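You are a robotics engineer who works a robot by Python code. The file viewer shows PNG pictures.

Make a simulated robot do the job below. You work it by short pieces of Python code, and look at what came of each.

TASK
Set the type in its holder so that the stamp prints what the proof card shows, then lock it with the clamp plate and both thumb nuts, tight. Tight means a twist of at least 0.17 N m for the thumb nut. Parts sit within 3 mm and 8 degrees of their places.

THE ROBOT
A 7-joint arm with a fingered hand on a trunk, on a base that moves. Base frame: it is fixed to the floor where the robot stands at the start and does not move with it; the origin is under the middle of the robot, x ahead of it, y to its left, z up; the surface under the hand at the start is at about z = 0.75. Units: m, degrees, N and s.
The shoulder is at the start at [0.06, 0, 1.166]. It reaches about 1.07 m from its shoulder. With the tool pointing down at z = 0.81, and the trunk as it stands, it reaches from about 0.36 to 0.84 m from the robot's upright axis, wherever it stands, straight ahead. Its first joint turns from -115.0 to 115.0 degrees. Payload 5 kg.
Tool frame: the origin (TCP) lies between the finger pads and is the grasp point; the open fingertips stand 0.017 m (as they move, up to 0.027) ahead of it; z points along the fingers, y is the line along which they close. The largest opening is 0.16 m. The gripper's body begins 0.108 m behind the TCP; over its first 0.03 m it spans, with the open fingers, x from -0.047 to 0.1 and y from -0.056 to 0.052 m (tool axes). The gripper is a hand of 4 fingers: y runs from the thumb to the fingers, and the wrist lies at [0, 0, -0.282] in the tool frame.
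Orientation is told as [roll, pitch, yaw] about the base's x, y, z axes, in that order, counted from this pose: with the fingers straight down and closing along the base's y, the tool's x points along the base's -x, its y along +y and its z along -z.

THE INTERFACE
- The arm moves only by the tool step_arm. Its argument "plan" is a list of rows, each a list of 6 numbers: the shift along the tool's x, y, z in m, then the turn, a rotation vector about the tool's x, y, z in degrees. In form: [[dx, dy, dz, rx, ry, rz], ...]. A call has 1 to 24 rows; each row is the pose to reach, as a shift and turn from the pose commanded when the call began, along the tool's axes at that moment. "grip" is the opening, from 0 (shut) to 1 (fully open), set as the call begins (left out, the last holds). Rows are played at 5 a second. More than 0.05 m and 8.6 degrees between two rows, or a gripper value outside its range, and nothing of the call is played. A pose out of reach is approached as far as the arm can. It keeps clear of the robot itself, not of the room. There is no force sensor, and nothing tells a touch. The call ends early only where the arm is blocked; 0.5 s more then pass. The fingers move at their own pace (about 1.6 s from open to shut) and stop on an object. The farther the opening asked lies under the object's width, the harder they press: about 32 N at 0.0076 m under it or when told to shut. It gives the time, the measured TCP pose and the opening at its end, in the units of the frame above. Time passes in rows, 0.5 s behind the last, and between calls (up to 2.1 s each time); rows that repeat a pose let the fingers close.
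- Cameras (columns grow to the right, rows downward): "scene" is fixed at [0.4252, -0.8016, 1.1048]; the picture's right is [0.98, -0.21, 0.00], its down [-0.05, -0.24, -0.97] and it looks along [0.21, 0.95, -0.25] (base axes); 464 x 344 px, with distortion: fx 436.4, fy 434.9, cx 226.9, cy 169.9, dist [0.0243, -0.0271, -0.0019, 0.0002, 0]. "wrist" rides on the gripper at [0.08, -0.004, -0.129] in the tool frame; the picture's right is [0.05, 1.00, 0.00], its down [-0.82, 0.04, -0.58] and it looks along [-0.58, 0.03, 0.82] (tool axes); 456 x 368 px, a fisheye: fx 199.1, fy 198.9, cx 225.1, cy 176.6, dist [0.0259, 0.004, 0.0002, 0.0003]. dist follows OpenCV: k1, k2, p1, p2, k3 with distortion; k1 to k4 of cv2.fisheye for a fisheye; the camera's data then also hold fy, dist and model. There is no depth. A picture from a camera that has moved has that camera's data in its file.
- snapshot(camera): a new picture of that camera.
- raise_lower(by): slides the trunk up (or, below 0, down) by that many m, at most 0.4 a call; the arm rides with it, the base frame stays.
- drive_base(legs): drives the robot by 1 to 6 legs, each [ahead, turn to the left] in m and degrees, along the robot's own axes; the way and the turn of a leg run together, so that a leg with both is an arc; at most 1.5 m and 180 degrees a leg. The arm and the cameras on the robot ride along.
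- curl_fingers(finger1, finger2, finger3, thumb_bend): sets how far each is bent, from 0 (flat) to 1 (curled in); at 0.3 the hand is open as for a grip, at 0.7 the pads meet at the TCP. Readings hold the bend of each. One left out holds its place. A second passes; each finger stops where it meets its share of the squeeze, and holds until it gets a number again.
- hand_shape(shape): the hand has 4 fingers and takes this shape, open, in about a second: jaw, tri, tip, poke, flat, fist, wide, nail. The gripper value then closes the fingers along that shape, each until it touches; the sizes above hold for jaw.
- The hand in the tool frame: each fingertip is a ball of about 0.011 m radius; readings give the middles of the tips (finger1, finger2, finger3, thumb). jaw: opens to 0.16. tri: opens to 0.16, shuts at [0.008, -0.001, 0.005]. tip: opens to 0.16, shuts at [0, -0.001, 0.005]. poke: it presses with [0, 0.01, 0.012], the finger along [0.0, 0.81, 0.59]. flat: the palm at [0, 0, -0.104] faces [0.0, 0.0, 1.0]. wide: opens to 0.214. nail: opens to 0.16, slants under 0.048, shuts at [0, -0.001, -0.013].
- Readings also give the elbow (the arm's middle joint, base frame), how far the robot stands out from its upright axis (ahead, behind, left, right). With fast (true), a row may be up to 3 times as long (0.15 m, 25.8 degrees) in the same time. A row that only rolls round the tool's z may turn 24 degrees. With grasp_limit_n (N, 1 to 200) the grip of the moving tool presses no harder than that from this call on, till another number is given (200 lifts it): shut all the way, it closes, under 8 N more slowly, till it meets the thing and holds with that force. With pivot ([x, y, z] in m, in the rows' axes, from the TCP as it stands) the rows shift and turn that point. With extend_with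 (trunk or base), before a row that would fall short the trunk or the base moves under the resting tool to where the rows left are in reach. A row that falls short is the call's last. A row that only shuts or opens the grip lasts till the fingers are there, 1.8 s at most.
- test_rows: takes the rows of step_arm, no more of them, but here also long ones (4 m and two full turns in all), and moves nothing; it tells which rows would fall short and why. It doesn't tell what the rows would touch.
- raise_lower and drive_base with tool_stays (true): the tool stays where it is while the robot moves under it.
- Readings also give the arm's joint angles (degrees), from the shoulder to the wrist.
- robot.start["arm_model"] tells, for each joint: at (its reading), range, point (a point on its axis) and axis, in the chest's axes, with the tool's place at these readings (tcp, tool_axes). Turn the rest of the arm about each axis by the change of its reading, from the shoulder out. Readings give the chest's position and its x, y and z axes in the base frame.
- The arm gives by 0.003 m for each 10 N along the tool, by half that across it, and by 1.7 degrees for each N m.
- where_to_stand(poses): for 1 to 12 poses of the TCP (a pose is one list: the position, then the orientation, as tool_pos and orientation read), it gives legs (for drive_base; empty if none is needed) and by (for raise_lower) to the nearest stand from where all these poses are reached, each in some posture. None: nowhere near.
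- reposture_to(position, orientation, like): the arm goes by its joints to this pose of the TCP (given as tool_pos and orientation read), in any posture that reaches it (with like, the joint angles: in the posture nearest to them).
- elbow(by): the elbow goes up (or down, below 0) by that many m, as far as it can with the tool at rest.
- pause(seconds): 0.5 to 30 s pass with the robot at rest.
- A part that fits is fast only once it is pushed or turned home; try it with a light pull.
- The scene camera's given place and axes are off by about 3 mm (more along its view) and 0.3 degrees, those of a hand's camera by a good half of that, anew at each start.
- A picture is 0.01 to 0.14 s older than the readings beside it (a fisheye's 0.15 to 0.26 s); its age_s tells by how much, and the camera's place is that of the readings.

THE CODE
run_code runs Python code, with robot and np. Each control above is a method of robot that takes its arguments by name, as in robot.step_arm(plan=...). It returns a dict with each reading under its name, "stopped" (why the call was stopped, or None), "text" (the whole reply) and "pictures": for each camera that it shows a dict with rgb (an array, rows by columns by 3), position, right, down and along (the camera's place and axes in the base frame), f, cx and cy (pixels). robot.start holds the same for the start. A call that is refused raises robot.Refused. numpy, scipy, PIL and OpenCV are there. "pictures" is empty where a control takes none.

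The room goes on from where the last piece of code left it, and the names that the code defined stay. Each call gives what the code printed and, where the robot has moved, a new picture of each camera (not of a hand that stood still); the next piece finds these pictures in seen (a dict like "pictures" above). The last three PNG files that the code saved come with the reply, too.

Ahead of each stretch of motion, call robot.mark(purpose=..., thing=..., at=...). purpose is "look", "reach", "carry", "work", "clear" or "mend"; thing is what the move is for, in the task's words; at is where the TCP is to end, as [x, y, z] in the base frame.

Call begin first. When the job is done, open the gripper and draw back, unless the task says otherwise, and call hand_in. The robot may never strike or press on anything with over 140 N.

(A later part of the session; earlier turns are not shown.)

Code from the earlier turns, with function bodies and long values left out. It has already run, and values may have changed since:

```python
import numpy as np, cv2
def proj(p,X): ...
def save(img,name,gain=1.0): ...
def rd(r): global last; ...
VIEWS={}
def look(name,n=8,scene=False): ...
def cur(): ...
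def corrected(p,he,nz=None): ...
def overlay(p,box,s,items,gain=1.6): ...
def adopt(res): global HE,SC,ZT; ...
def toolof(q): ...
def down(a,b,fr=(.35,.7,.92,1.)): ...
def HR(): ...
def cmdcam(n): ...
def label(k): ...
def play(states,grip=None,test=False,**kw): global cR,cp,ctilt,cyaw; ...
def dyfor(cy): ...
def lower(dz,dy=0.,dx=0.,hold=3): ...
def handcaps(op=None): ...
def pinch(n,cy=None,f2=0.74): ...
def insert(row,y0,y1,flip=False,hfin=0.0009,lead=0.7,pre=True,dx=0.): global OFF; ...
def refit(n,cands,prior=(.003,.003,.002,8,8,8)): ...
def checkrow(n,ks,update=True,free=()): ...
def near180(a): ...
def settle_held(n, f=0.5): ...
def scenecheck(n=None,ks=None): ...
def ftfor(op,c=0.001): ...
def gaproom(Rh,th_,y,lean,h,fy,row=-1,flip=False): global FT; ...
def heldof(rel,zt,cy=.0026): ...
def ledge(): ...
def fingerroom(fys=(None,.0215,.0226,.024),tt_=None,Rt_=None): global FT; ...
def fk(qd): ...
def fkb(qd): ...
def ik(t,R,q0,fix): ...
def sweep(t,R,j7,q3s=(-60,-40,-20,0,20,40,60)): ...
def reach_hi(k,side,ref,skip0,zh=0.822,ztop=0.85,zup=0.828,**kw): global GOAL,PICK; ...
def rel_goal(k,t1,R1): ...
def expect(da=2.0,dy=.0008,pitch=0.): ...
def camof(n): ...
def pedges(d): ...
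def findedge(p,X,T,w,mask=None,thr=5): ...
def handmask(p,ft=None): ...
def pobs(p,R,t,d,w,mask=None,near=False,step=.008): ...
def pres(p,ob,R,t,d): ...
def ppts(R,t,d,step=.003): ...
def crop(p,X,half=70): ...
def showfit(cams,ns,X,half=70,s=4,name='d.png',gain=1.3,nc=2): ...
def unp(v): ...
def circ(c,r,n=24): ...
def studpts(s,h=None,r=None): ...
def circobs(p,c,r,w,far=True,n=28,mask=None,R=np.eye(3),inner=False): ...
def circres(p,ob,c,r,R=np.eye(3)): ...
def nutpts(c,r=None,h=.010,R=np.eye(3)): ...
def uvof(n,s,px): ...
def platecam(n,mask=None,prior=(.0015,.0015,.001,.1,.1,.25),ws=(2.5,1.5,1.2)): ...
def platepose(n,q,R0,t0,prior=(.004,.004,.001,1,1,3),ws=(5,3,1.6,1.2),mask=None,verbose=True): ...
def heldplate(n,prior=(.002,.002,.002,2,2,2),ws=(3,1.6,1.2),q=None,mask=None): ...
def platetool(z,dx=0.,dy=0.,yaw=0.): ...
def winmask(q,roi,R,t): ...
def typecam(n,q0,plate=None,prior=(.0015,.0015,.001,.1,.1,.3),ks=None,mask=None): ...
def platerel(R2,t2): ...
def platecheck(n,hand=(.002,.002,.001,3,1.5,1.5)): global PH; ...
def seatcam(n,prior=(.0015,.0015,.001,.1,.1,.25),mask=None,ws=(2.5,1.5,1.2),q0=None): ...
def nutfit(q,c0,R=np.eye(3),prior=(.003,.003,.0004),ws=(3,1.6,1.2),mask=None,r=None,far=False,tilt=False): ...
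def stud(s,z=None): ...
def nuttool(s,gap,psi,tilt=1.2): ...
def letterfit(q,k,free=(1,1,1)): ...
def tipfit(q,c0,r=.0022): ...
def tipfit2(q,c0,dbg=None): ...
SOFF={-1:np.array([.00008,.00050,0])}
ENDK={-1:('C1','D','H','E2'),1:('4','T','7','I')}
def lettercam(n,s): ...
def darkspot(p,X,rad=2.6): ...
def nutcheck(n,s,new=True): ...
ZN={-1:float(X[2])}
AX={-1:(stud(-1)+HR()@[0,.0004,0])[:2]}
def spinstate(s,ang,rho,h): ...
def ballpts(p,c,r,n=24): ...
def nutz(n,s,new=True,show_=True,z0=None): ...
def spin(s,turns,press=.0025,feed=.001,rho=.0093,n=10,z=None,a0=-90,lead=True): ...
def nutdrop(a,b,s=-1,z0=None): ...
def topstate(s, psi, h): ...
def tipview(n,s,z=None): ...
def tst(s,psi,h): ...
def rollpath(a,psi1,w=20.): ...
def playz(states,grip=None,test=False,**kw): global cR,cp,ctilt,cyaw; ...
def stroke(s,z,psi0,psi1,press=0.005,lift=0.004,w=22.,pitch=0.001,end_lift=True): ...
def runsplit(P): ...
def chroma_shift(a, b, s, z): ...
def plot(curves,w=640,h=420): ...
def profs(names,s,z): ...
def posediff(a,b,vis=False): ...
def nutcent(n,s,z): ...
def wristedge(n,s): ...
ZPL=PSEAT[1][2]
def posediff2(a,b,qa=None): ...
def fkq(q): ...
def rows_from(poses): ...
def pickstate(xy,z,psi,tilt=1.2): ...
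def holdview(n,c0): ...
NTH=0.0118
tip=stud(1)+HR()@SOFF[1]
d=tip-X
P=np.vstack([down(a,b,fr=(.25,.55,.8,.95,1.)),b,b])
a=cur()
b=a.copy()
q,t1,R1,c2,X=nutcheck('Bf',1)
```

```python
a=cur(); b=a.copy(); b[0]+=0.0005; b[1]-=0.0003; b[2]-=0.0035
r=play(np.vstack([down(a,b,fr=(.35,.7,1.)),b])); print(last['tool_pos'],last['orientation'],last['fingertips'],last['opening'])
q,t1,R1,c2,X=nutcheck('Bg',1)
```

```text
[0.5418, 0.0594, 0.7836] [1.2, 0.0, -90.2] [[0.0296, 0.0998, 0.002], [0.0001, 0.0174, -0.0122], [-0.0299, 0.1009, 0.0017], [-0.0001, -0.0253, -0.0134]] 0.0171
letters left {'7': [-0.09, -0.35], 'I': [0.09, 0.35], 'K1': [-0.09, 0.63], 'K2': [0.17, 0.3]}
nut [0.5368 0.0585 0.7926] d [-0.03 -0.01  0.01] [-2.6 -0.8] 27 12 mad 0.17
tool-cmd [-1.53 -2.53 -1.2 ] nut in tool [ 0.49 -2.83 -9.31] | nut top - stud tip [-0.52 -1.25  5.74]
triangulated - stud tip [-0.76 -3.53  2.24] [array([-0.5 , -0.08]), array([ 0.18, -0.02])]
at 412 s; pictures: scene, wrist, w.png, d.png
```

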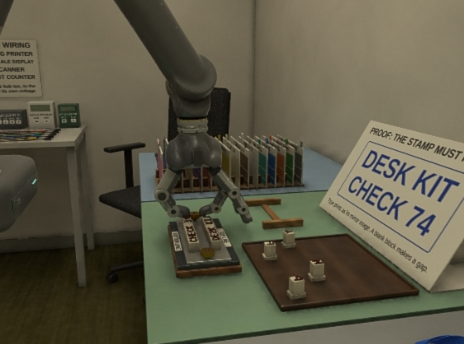

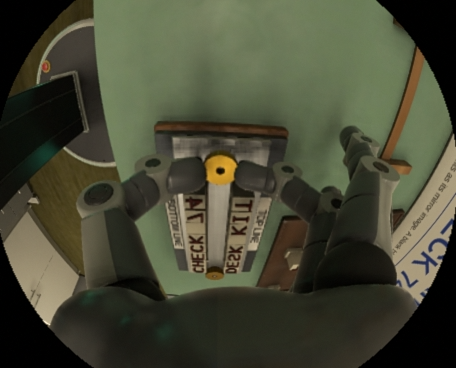

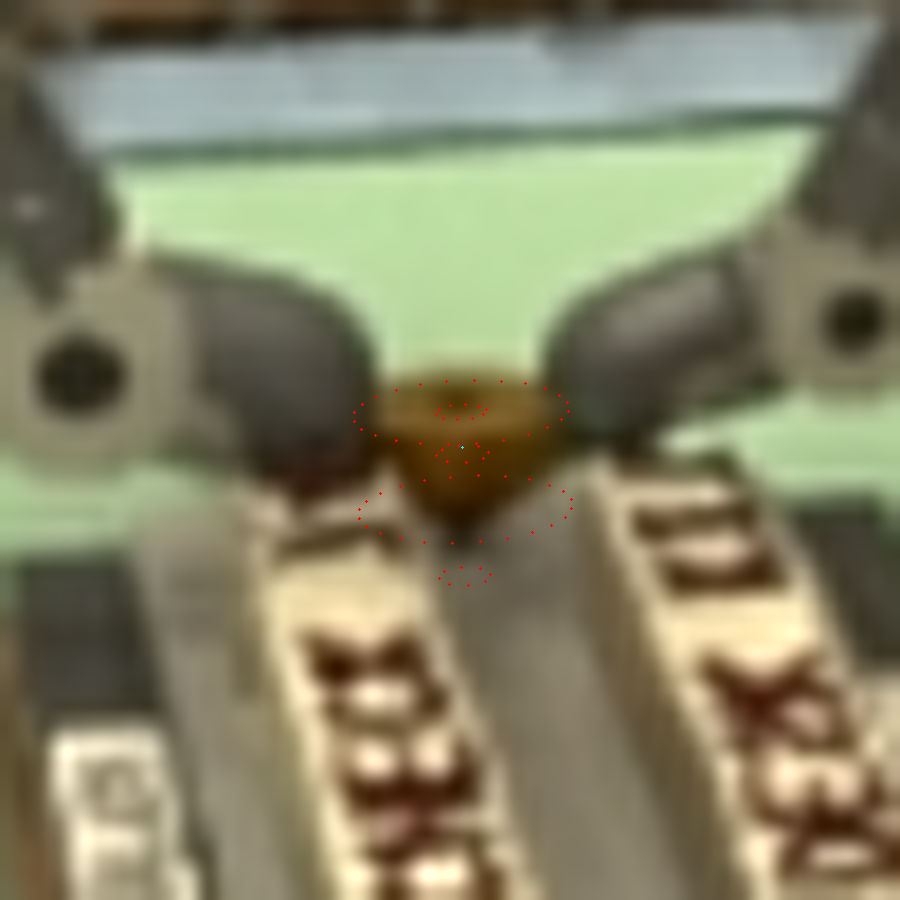

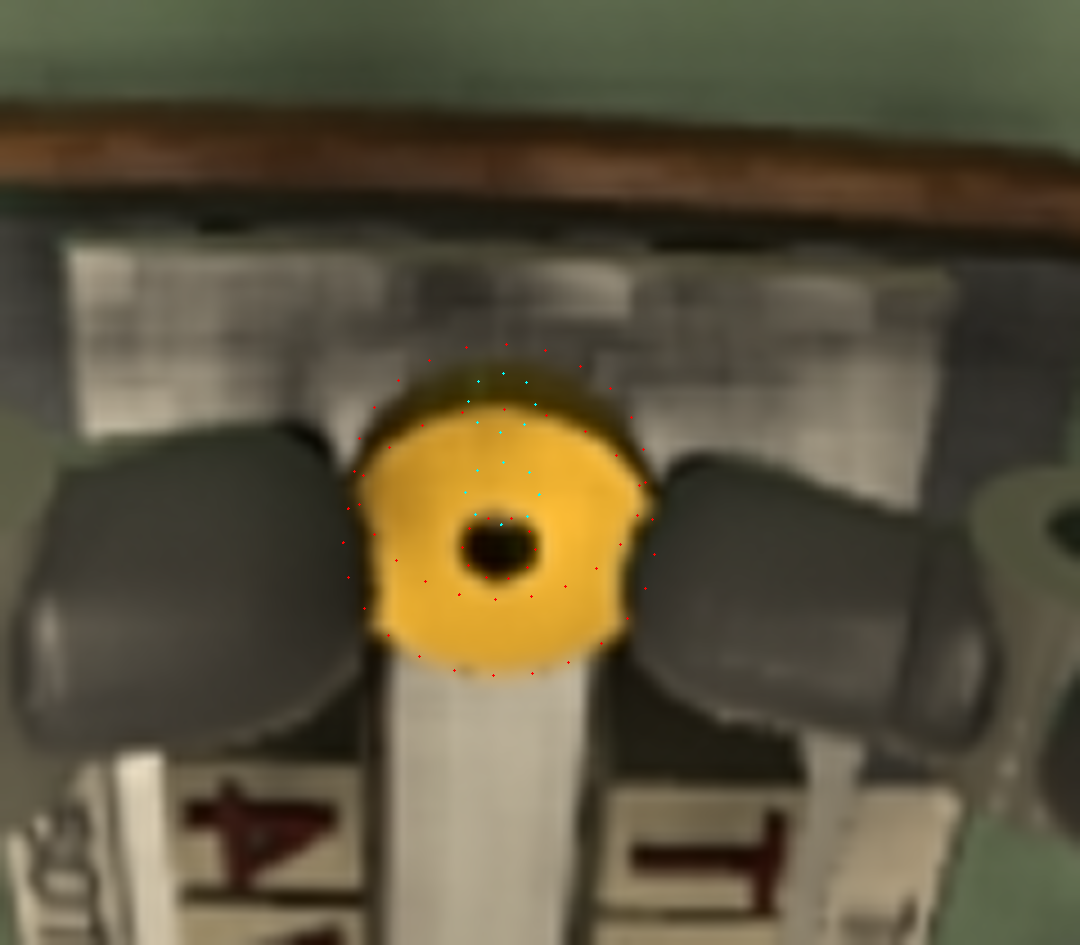

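```python
a=cur(); b=a.copy(); b[2]-=0.0012
r=play([b]); print(last['tool_pos'],last['fingertips'],last['opening'])
r=play([b,b],grip=0.22,grasp_limit_n=12); print(last['tool_pos'],last['orientation'],last['fingertips'],last['opening'])
AX[1]=(stud(1)+HR()@SOFF[1])[:2]; ZN[1]=0.7917
look('Bi',scene=True); q=lettercam('Bi',1); t1,R1=toolof(q)
c2,Rn=nutfit(q,np.r_[AX[1],ZN[1]],tilt=True,prior=(.0003,.0003,.003),far=True); print('top above plate',(c2[2]-ZPL)*1e3)
p=corrected(VIEWS['Bis'],SC); nt=np.r_[AX[1],ZN[1]]
save(np.hstack([overlay(p,crop(p,stud(1)[None],22),14,[(nutpts(nt,h=.007),(255,0,0))],1.8),overlay(q,crop(q,nt[None],44),7,[(nutpts(nt,h=.007),(255,0,0))],1.2)]),'d.png')
```

```text
[0.5413, 0.0586, 0.7829] [[0.0296, 0.0998, 0.002], [0.0001, 0.0174, -0.0122], [-0.0299, 0.1009, 0.0017], [-0.0001, -0.0253, -0.0134]] 0.0171
[0.5413, 0.0587, 0.783] [1.2, 0.0, -90.2] [[0.0301, 0.1223, -0.0115], [0.0001, 0.0284, -0.0108], [-0.0294, 0.1245, -0.0137], [0.0004, -0.031, -0.0143]] 0.0349
letters left {'7': [-0.08, -0.34], 'I': [0.08, 0.34], 'K1': [-0.07, 0.15], 'K2': [0.07, 0.14]}
nut [0.5371 0.0599 0.7927] d [-0.16  0.2   1.  ] [0.9 1.6] 22 9 mad 0.24
top above plate 16.870018773436747
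at 414 s; pictures: scene, wrist, d.png
```

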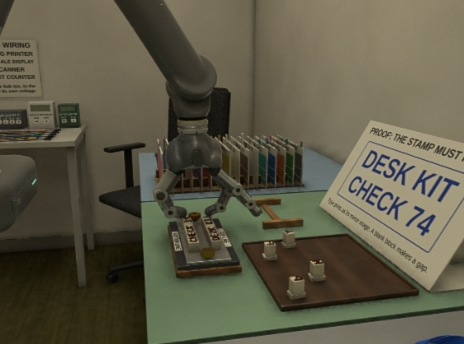

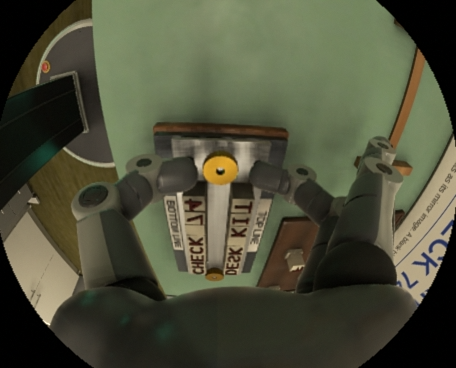

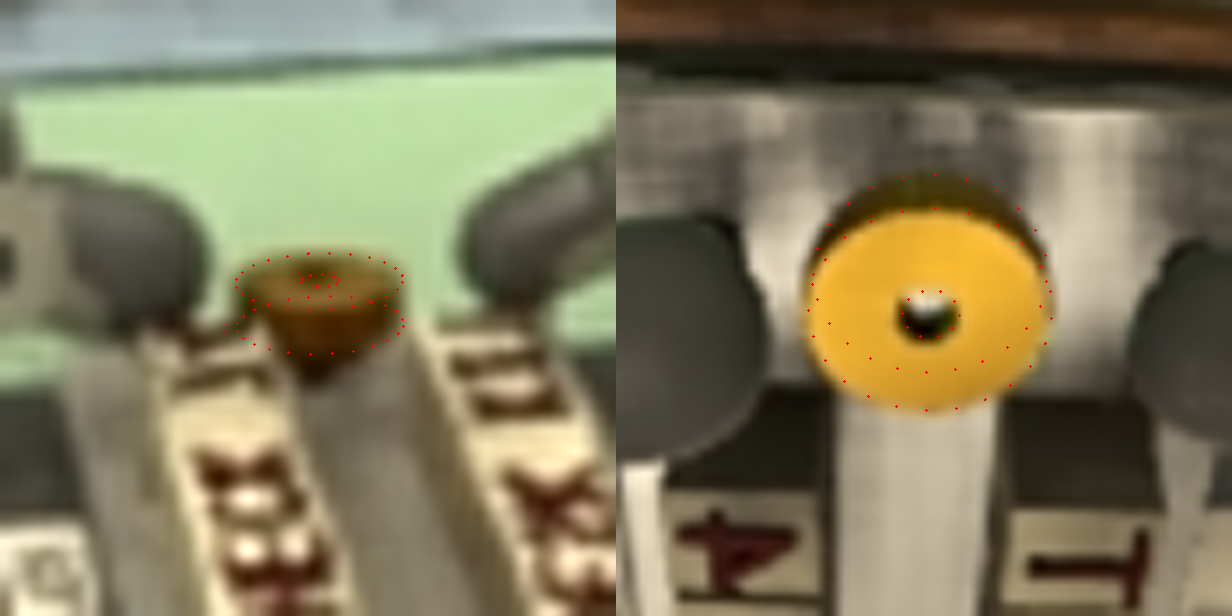

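```python
ADJ=np.array([-0.0004,0,0,0,0,0]); ZB=0.7922; ZN[1]=ZB
a=cur(); b=tst(1,-80,ZB+0.006); print(a,b)
R1_=np.array([np.r_[a[:2]+(b[:2]-a[:2])*g_,a[2]+(b[2]-a[2])*f,a[3:]+(b[3:]-a[3:])*g_] for f,g_ in((.2,0),(.55,.1),(.85,.45),(1,1))])
P=np.vstack([R1_,rollpath(b,85,w=22)]); print(len(P))
robot.mark(purpose='reach',thing='thumb nut',at=[float(x) for x in tst(1,85,ZB-.005)[:3]])
try:
    print(play(P,test=True)['text'])
except Exception as e: print(e)
```

```text
[  0.54132216   0.06050549   0.78332734 -90.           0.          -1.2       ] [  0.53811195   0.06109865   0.8158     -80.           0.           0.        ]
14
every row is in reach
fingertips at the last pose, as now bent (base frame): [[0.414, 0.041, 0.827], [0.511, 0.062, 0.826], [0.418, 0.101, 0.829], [0.569, 0.057, 0.829]]
at 414 s; pictures: scene, wrist
```

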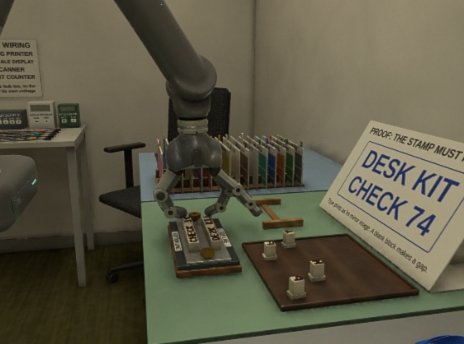

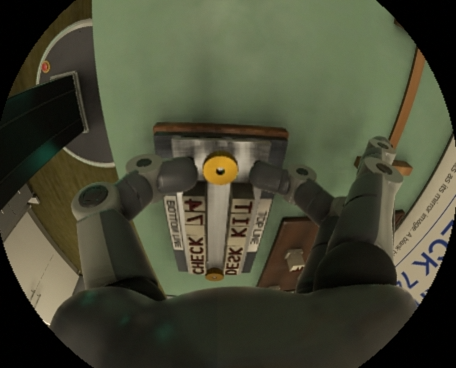

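```python
try: r=play(P)
except robot.Refused as e:
    print('refused',e); r=play(R1_); r=playz(P[4:])
print(last['tool_pos'],last['orientation'],last['joint angles'])
r=robot.curl_fingers(finger1=0,finger2=0.69,finger3=0,thumb_bend=0.69); rd(r); print(last['tool_pos'],last['fingertips'],last['bend'],last['shape'])
look('Ua',scene=True); tipview('Ua',1,ZB)
```

```text
[0.5392, 0.0603, 0.8156] [0.0, -0.3, 85.4] [44.4, 28.6, 60.8, 125.0, -49.5, 53.4, -150.1]
[0.5392, 0.06, 0.8157] [[0.0304, 0.1267, -0.0172], [0.0001, 0.0203, -0.0071], [-0.0301, 0.1254, -0.0165], [0.0002, -0.018, -0.006]] [0.0, 0.7, 0.0, 0.63] fingers
balls from the axis [[-20.6, 1.7], [17.5, -1.8]] undersides above the nut [19.5 16.4]
at 419 s; pictures: scene, wrist, d.png
```

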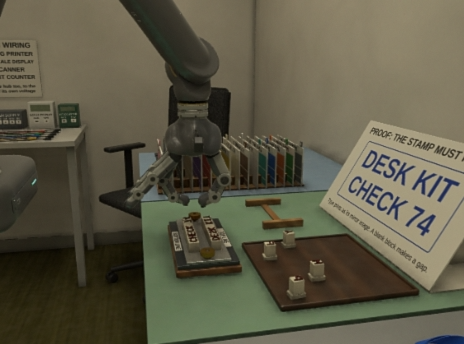

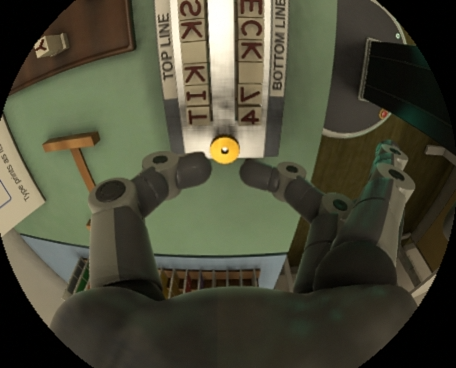

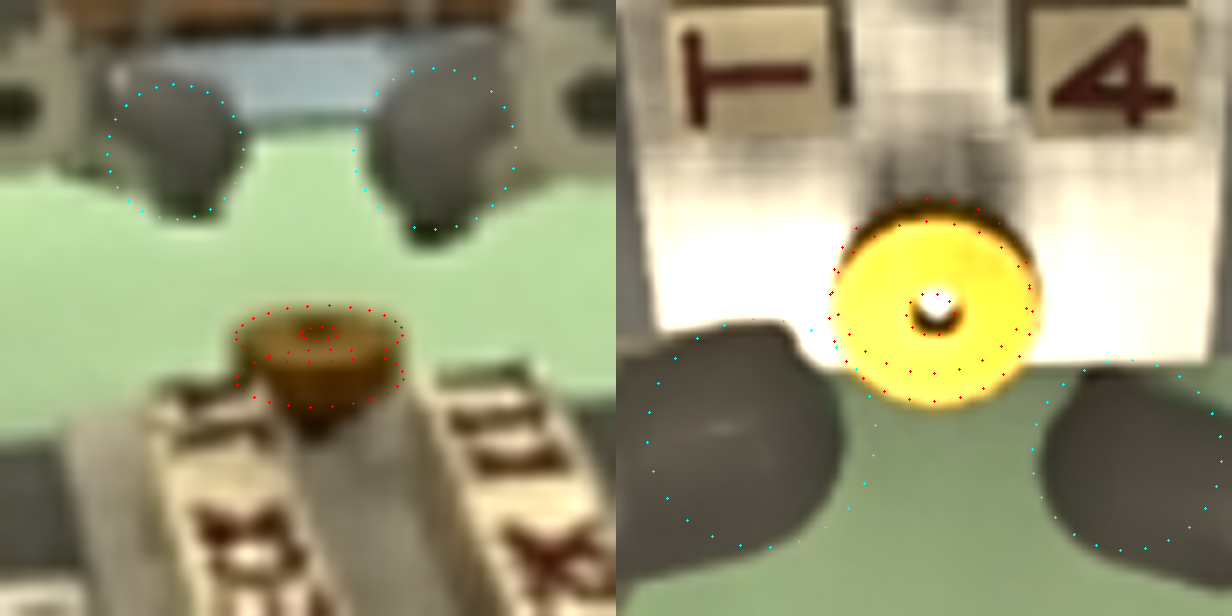

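```python
r=robot.snapshot(camera='wrist'); print({k:r[k] for k in r if k not in('pictures','text')}); print(r['text'][:900])
```

```text
{'stopped': None, 'taken': ''}
taken
at 419 s; pictures: none, as the robot has not moved
```

```python
look('Ub',scene=True); tipview('Ub',1,ZB); print(np.abs(VIEWS['Ub']['rgb']-VIEWS['Ua']['rgb']).mean())
```

```text
balls from the axis [[-20.6, 1.7], [17.5, -1.8]] undersides above the nut [19.5 16.4]
0.6623711
at 419 s; pictures: d.png
```

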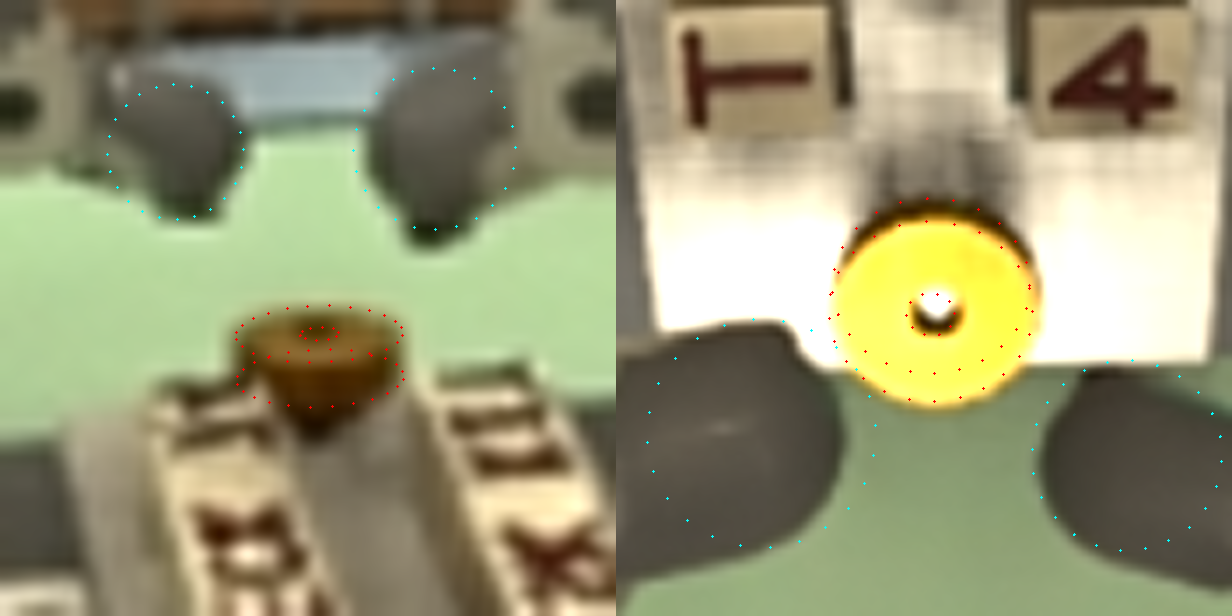

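```python
for n in ['Tk','Tl','Tm','Tn','To','Ua','Ub']: print(n,VIEWS[n].get('age_s'),VIEWS[n+'s'].get('age_s'),VIEWS[n]['read']['t'])
A=[cv2.resize(np.clip(VIEWS[n]['rgb'][90:270,130:270]*1.5,0,255).astype(np.uint8),None,fx=4,fy=4,interpolation=cv2.INTER_CUBIC) for n in('Tns','Tos')]
g=[cv2.cvtColor(a,cv2.COLOR_RGB2GRAY) for a in A]; save(np.hstack([A[0],A[1],np.dstack([g[0],g[1],g[1]])]),'e.png')
for n in ('Tk','Tm','Tn','To'):
    p=corrected(VIEWS[n+'s'],SC); q=cmdcam(n); print(n,np.round(proj(p,q['position'][None]),2))
```

```text
Tk 0.185 0.118 388.6
Tl 0.188 0.121 389.8
Tm 0.175 0.107 391.0
Tn 0.177 0.076 391.9
To 0.197 0.063 393.2
Ua 0.195 0.061 418.8
Ub 0.195 0.061 418.8
Tk [[230.68 186.01]]
Tm [[212.21 190.05]]
Tn [[196.01 190.15]]
To [[195.93 185.88]]
at 419 s; pictures: e.png
```

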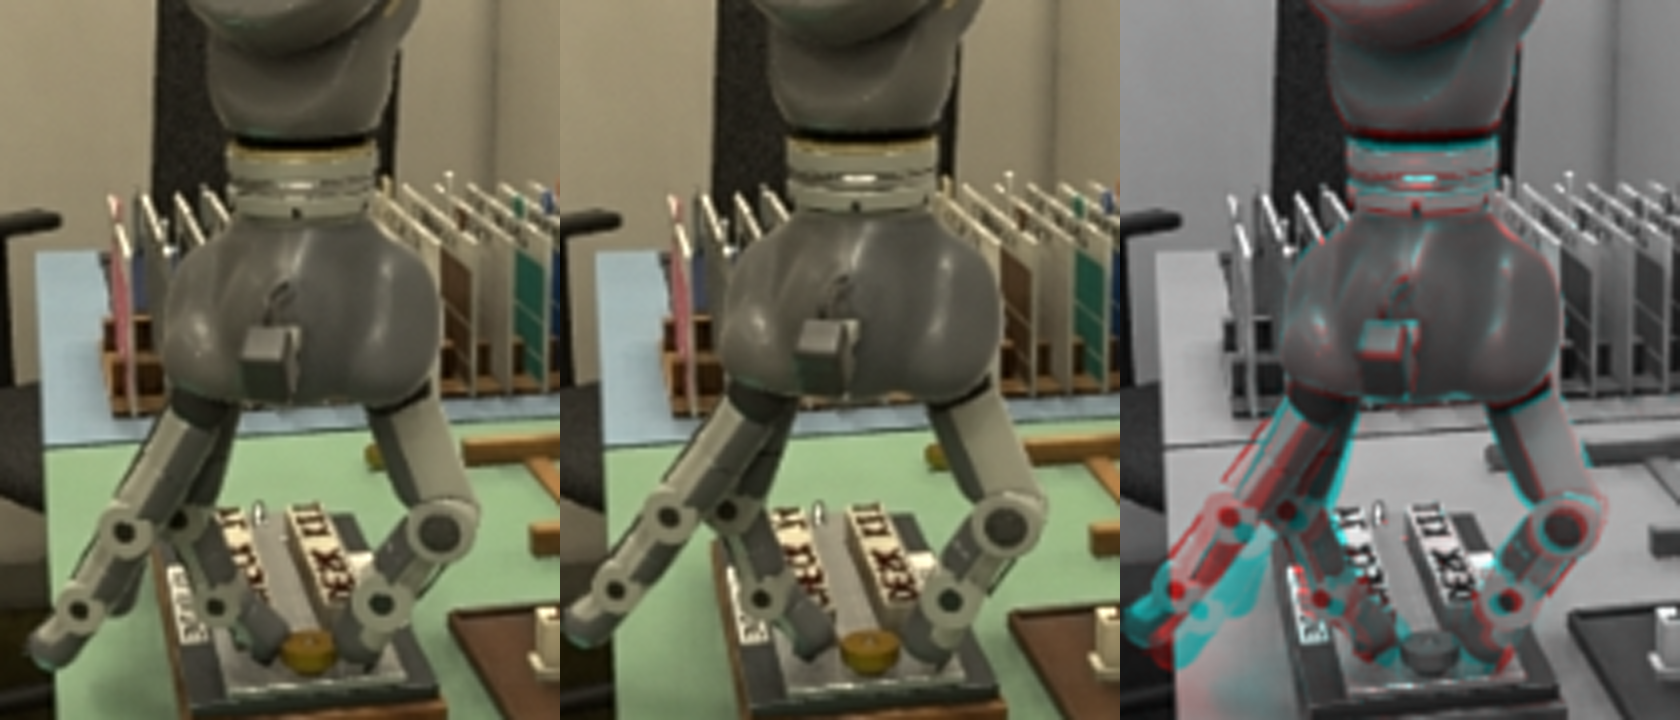

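```python
b=cur().copy(); b[2]-=0.003
r=playz([b,b,b]); print(last['t'],last['tool_pos'],last['fingertips'],last['bend'],last['shape'])
look('Uc',scene=True); tipview('Uc',1,ZB)
```

```text
419.9 [0.5399, 0.0599, 0.8123] [[0.0304, 0.1267, -0.0172], [-0.0004, 0.0127, -0.0038], [-0.0301, 0.1254, -0.0165], [0.0, -0.0076, -0.0054]] [0.0, 0.71, 0.0, 0.69] fingers
balls from the axis [[-13.0, 1.5], [7.2, -0.7]] undersides above the nut [13.2 12.8]
at 420 s; pictures: scene, wrist, d.png
```

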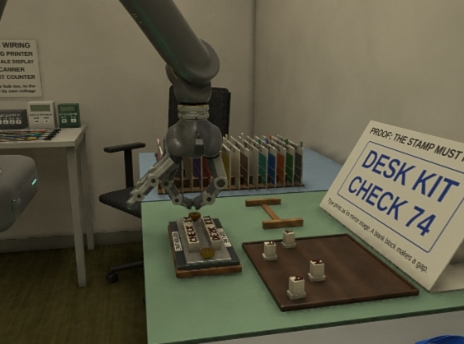

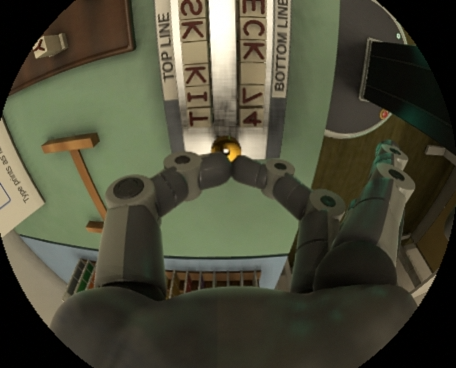

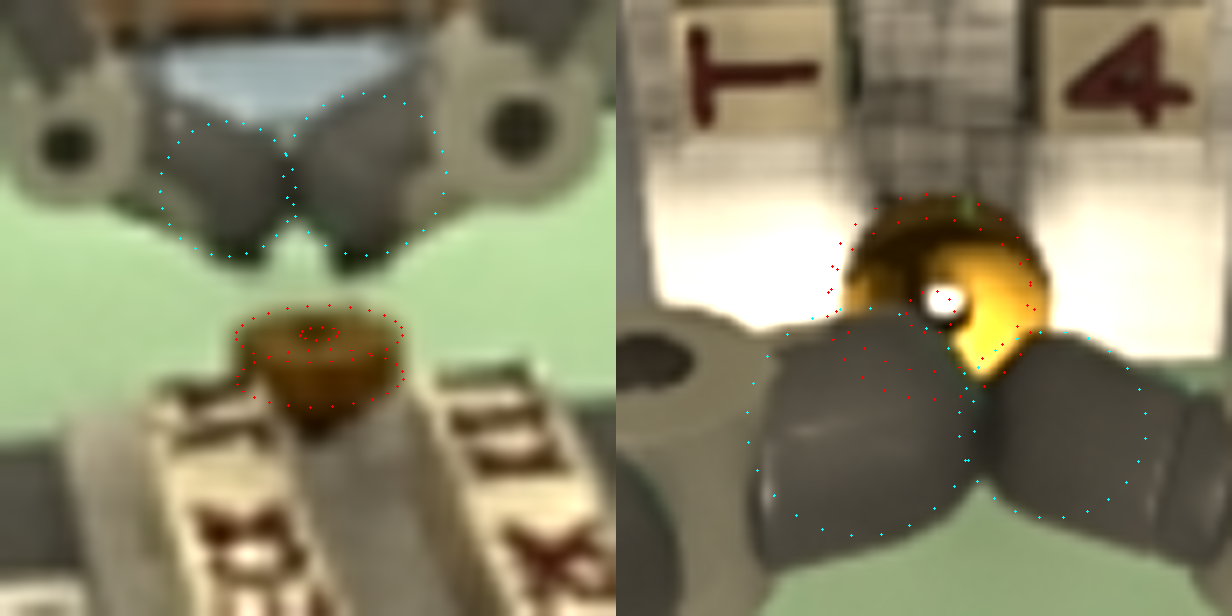

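```python
robot.mark(purpose='mend',thing='thumb nut',at=[float(x) for x in tst(1,85,ZB+.006)[:3]])
r=robot.hand_shape(shape='tip'); rd(r); print(last['fingertips'])
b=tst(1,85,ZB+0.006); b[0]-=0.0006
r=playz([b]*8,grip=0.031,grasp_limit_n=12); print(last['t'],last['fingertips'],last['opening'])
r=robot.curl_fingers(finger1=0,finger3=0); rd(r); print(last['t'],last['tool_pos'],last['fingertips'],last['bend'])
look('Ud',scene=True); tipview('Ud',1,ZB)
```

```text
[[0.0297, 0.1248, -0.0151], [-0.0003, 0.0885, 0.0069], [-0.0306, 0.125, -0.0157], [0.0, -0.088, 0.0065]]
422.9 [[0.0297, 0.1248, -0.0151], [0.0001, 0.0226, 0.0067], [-0.0306, 0.125, -0.0157], [0.0001, -0.0435, 0.0034]] 0.0429
424.1 [0.5381, 0.0603, 0.815] [[0.0296, 0.1268, -0.0168], [0.0002, 0.013, 0.006], [-0.0303, 0.1264, -0.016], [0.0, -0.0216, 0.0036]] [0.0, 0.69, 0.0, 0.65]
balls from the axis [[-14.0, 0.9], [20.5, -1.9]] undersides above the nut [6.4 6.8]
at 424 s; pictures: scene, wrist, d.png
```

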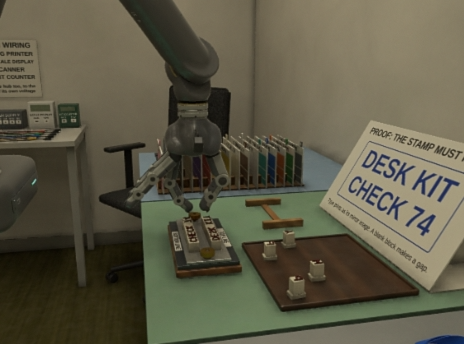

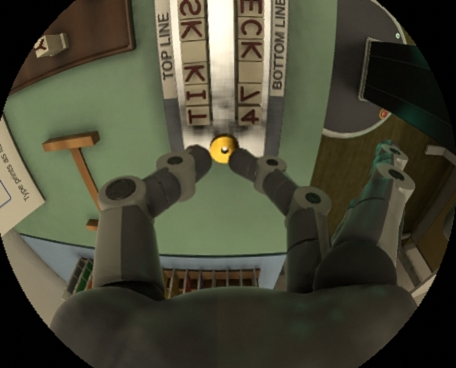

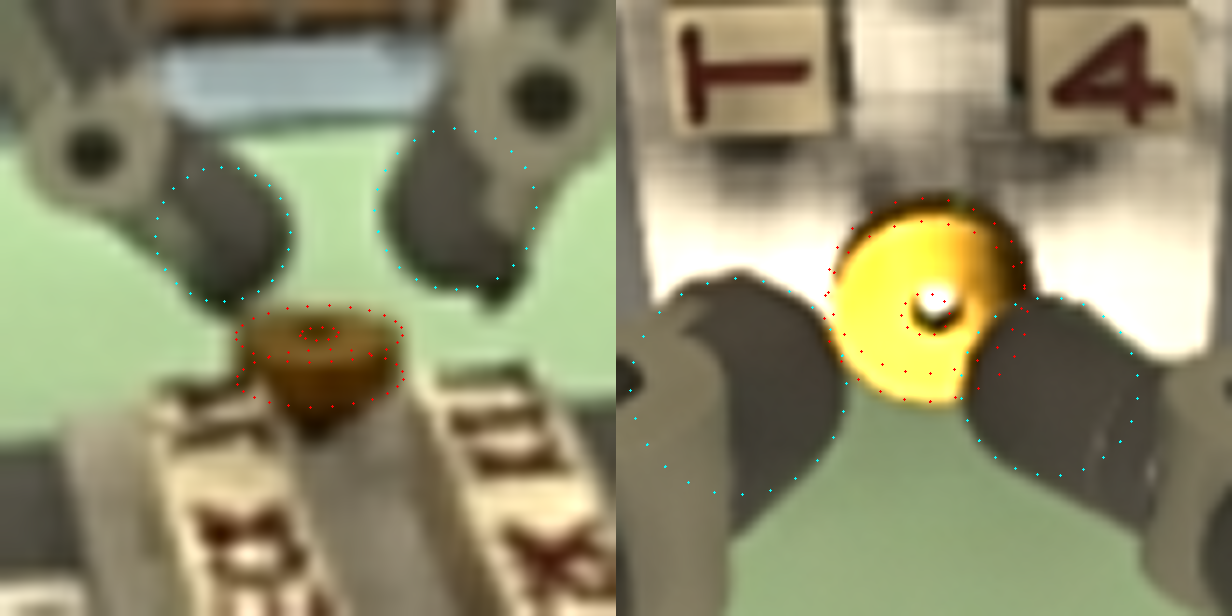

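```python
robot.mark(purpose='work',thing='thumb nut',at=[float(x) for x in tst(1,85,ZB-.005)[:3]])
ADJ=np.array([-0.0012,0,0,0,0,0]); b=tst(1,85,ZB+0.003)
r=playz([b,b,b]); print(last['t'],last['tool_pos'],last['fingertips'],last['bend'])
P,z1=stroke(1,ZB,85,-232); i=np.nonzero(np.diff(P[:,3])<0)[0][0]; print(len(P),i); print(playz(P,test=True)['text'])
```

```text
424.8 [0.5379, 0.0613, 0.8113] [[0.0296, 0.1268, -0.0168], [0.0002, 0.013, 0.006], [-0.0303, 0.1264, -0.016], [0.0, -0.0216, 0.0036]] [0.0, 0.69, 0.0, 0.65]
22 2
every row is in reach
fingertips at the last pose, as now bent (base frame): [[0.456, -0.042, 0.829], [0.527, 0.052, 0.806], [0.42, 0.006, 0.828], [0.555, 0.074, 0.808]]
at 425 s; pictures: scene, wrist
```

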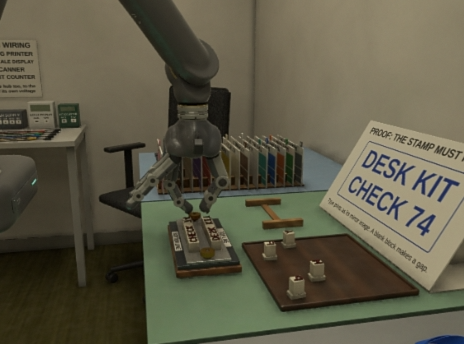

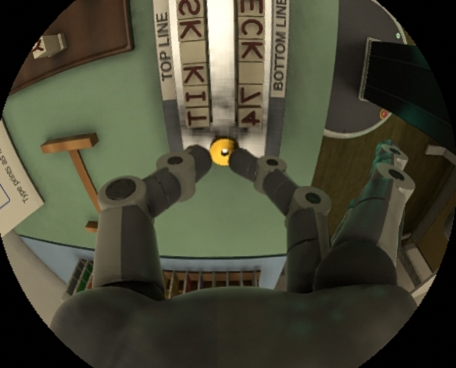

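```python
r=robot.curl_fingers(thumb_bend=0.687); rd(r); print(last['t'],last['tool_pos'],last['fingertips'],last['bend'])
look('Ue',scene=True); tipview('Ue',1,ZB)
```

```text
425.7 [0.538, 0.0614, 0.8113] [[0.0296, 0.1268, -0.0168], [0.0002, 0.013, 0.006], [-0.0303, 0.1264, -0.016], [0.0006, -0.0175, 0.0037]] [0.0, 0.69, 0.0, 0.68]
balls from the axis [[-14.2, 0.9], [16.2, -2.1]] undersides above the nut [3.4 3.7]
at 426 s; pictures: scene, wrist, d.png
```

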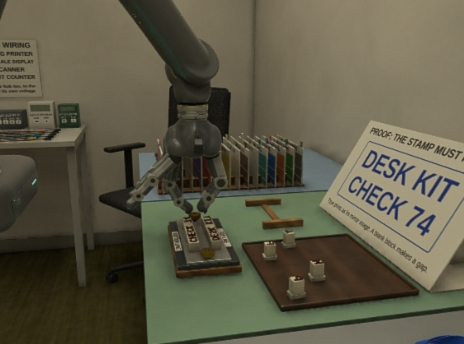

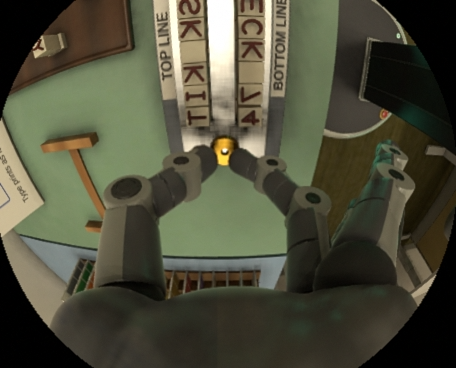

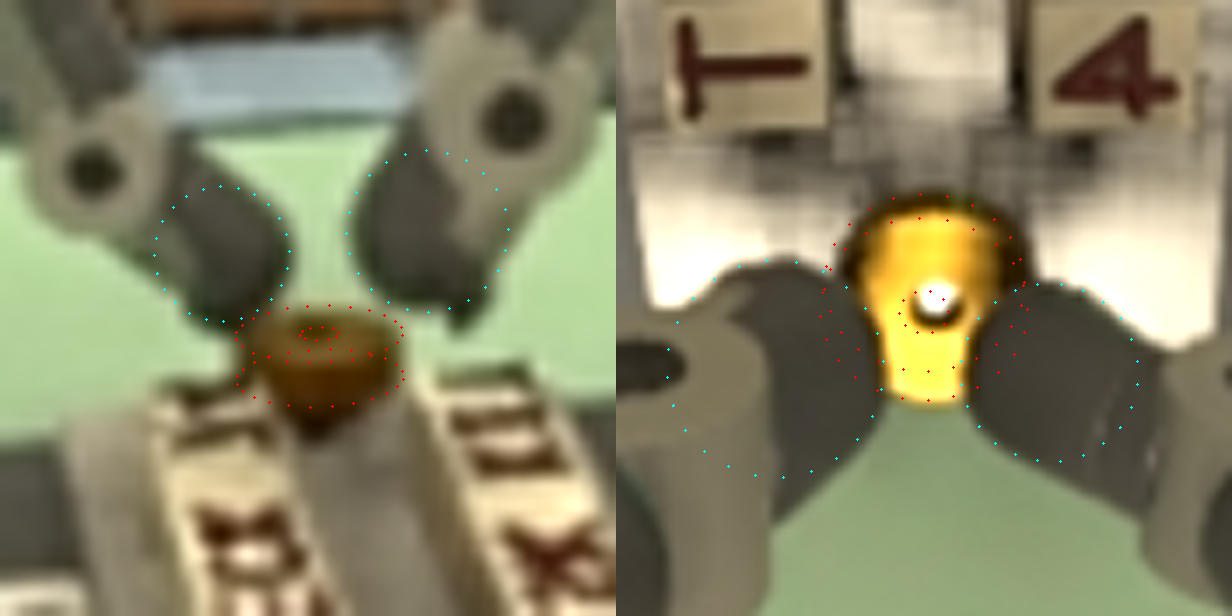

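```python
b=tst(1,85,ZB+0.002)
r=playz([b,b]); print(last['t'],last['tool_pos'],last['fingertips'],last['bend'])
if last['fingertips'][3][1]<-0.0158:
    r=robot.curl_fingers(thumb_bend=0.70); rd(r); print(last['t'],last['tool_pos'],last['fingertips'],last['bend'])
look('Uf',scene=True); tipview('Uf',1,ZB)
```

```text
426.4 [0.5371, 0.0603, 0.812] [[0.0296, 0.1268, -0.0168], [0.0002, 0.013, 0.006], [-0.0303, 0.1264, -0.016], [0.0006, -0.0175, 0.0037]] [0.0, 0.69, 0.0, 0.68]
427.3 [0.5371, 0.0603, 0.812] [[0.0296, 0.1268, -0.0168], [0.0002, 0.013, 0.006], [-0.0303, 0.1264, -0.016], [-0.0003, -0.0129, 0.0041]] [0.0, 0.69, 0.0, 0.7]
balls from the axis [[-14.2, 0.9], [11.7, -0.8]] undersides above the nut [2.4 2.3]
at 427 s; pictures: scene, wrist, d.png
```

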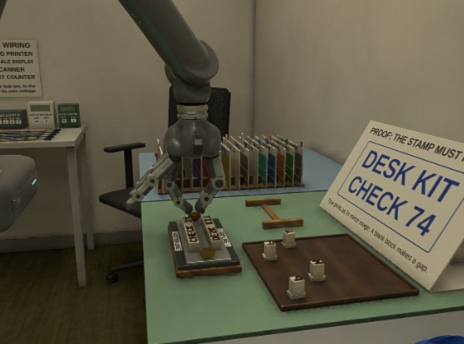

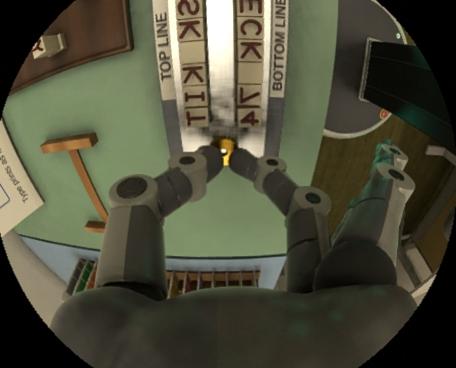

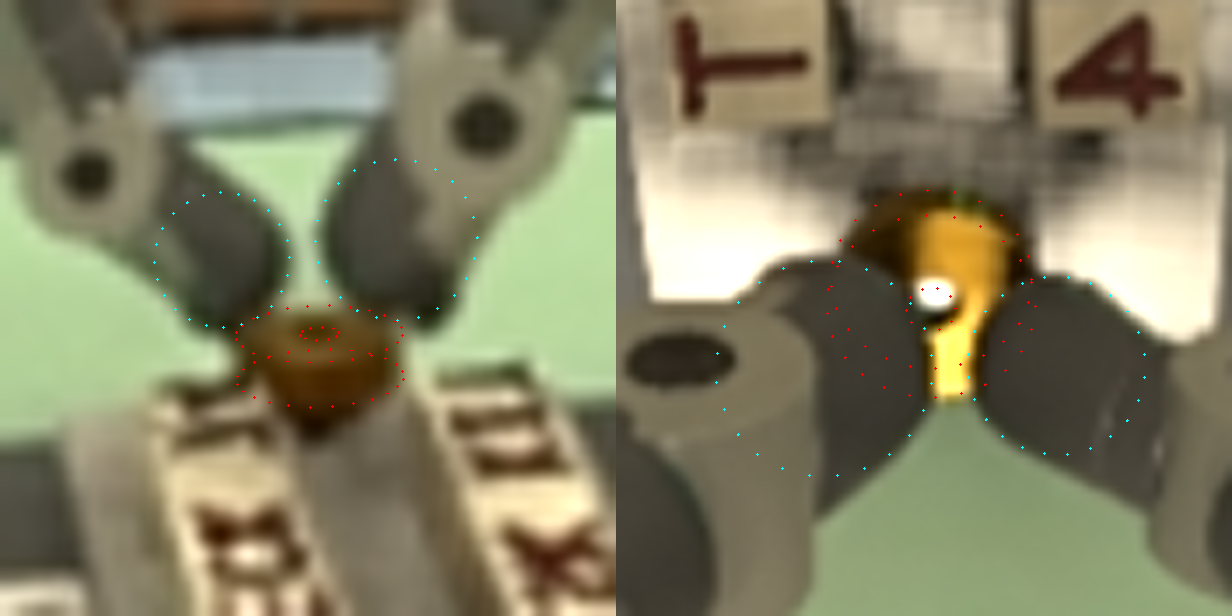

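```python
ADJ=np.array([-0.0003,0,0,0,0,0])
P,z1=stroke(1,ZB,85,-232)
robot.mark(purpose='work',thing='thumb nut',at=[float(x) for x in P[-1][:3]])
r=playz(P); ZB=z1; print(last['t'],last['tool_pos'],last['orientation'],last['fingertips'],last['joint angles'])
look('Ug',scene=True); tipview('Ug',1,ZB)
ps=[corrected(VIEWS[n],SC) for n in ('Bis','Uas','Ugs')]; c=crop(ps[0],stud(1)[None],16)
save(np.hstack([overlay(p,c,14,[],1.8) for p in ps]),'e.png')
```

```text
432.1 [0.5396, 0.0599, 0.8116] [-0.1, -0.1, 128.0] [[0.0296, 0.1268, -0.0168], [-0.0002, 0.0117, 0.0055], [-0.0303, 0.1264, -0.016], [-0.0003, -0.0129, 0.0041]] [-11.6, 16.4, -4.0, 125.0, -9.5, 45.0, 136.4]
balls from the axis [[-9.6, -7.0], [9.7, 8.2]] undersides above the nut [4.9 4.3]
at 432 s; pictures: scene, wrist, d.png, e.png
```

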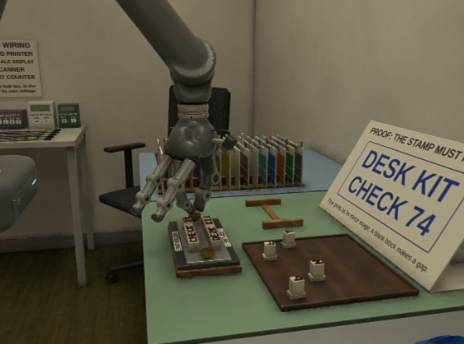

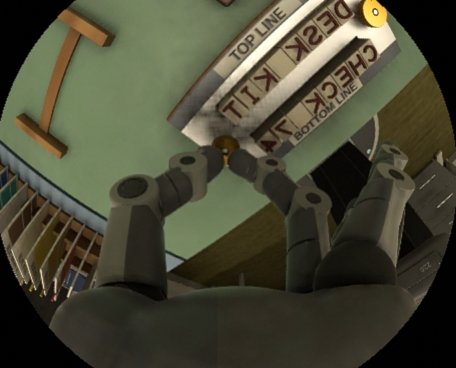

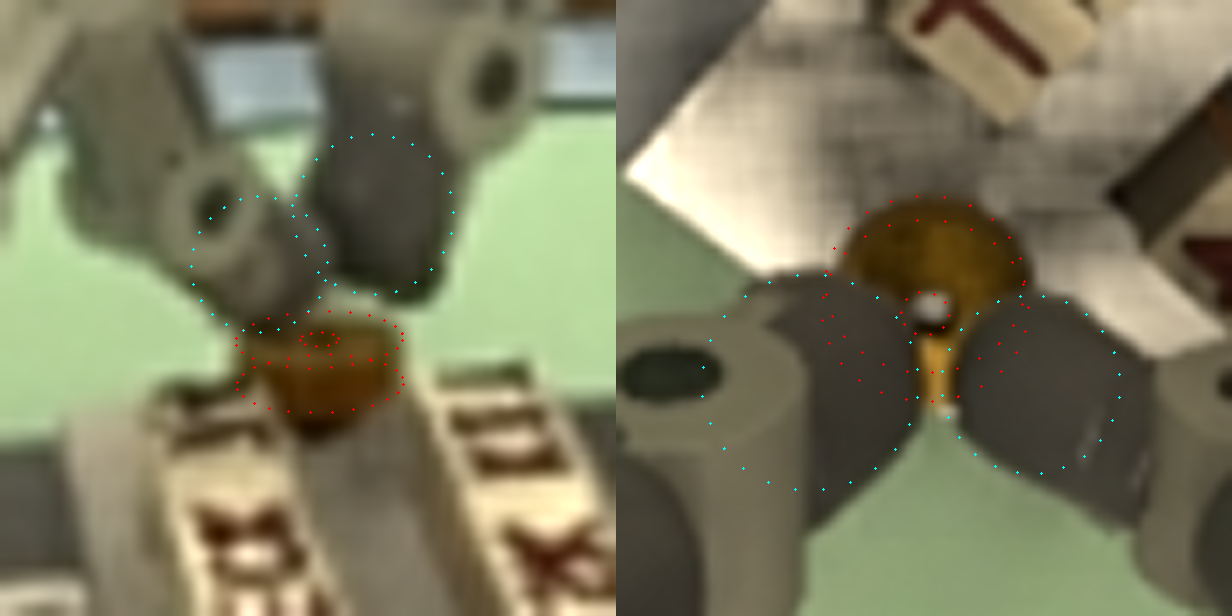

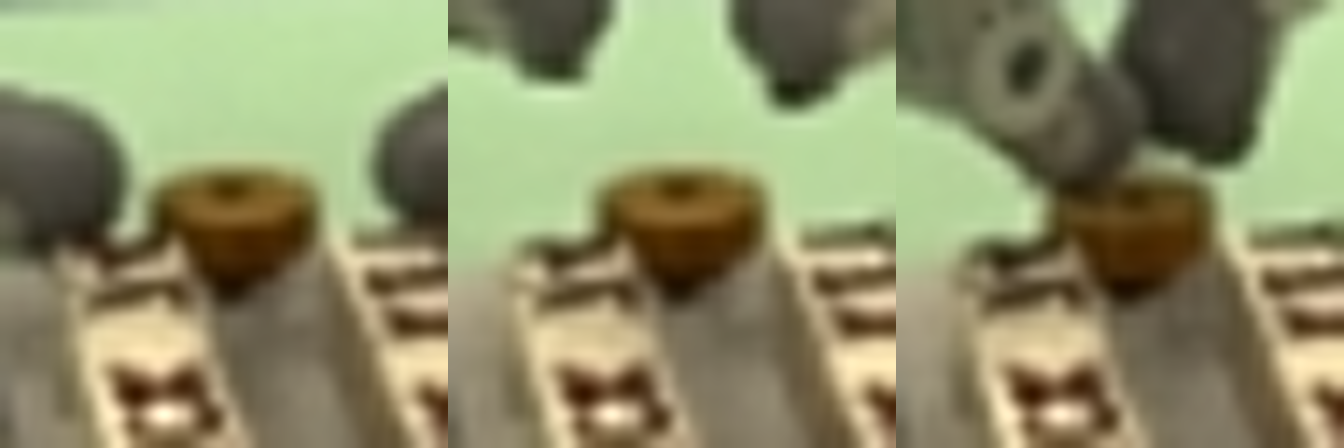

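```python
for n in ('Uh','Ui'):
    P,z1=stroke(1,ZB,80,-232,lift=0.0045)
    robot.mark(purpose='work',thing='thumb nut',at=[float(x) for x in P[-1][:3]])
    runsplit(P); ZB=z1; look(n,scene=True)
tipview('Ui',1,ZB); print(ZB)
ps=[corrected(VIEWS[n],SC) for n in ('Uas','Ugs','Uhs','Uis')]; c=crop(ps[0],stud(1)[None],13)
save(np.hstack([overlay(p,c,14,[],1.8) for p in ps]),'e.png')
```

```text
436.1 [0.5377, 0.0605, 0.8084] [0.0, -0.1, 80.1] [0.0, 0.7, 0.0, 0.7] [0.0, 0.0129, 0.0046] [-0.0003, -0.0129, 0.0041] j3,j7 55.3 -146.5
   440.4 [0.5381, 0.061, 0.811] [0.0, 0.1, 128.1] [0.0, 0.7, 0.0, 0.7] [-0.0001, 0.0125, 0.0049] [0.0002, -0.0108, 0.0035] j3,j7 -7.6 135.6
   444.7 [0.5369, 0.0595, 0.8068] [0.0, -0.1, 80.1] [0.0, 0.7, 0.0, 0.7] [-0.0001, 0.0125, 0.0042] [0.0003, -0.011, 0.0042] j3,j7 52.4 -148.0
   448.8 [0.5375, 0.0604, 0.811] [-0.2, 0.0, 128.0] [0.0, 0.7, 0.0, 0.7] [-0.0001, 0.0106, 0.0051] [-0.0006, -0.0131, 0.0038] j3,j7 -9.9 134.4
balls from the axis [[-8.7, -6.4], [9.7, 8.5]] undersides above the nut [5.8 5.1]
0.7895861111111111
at 449 s; pictures: scene, wrist, d.png, e.png
```

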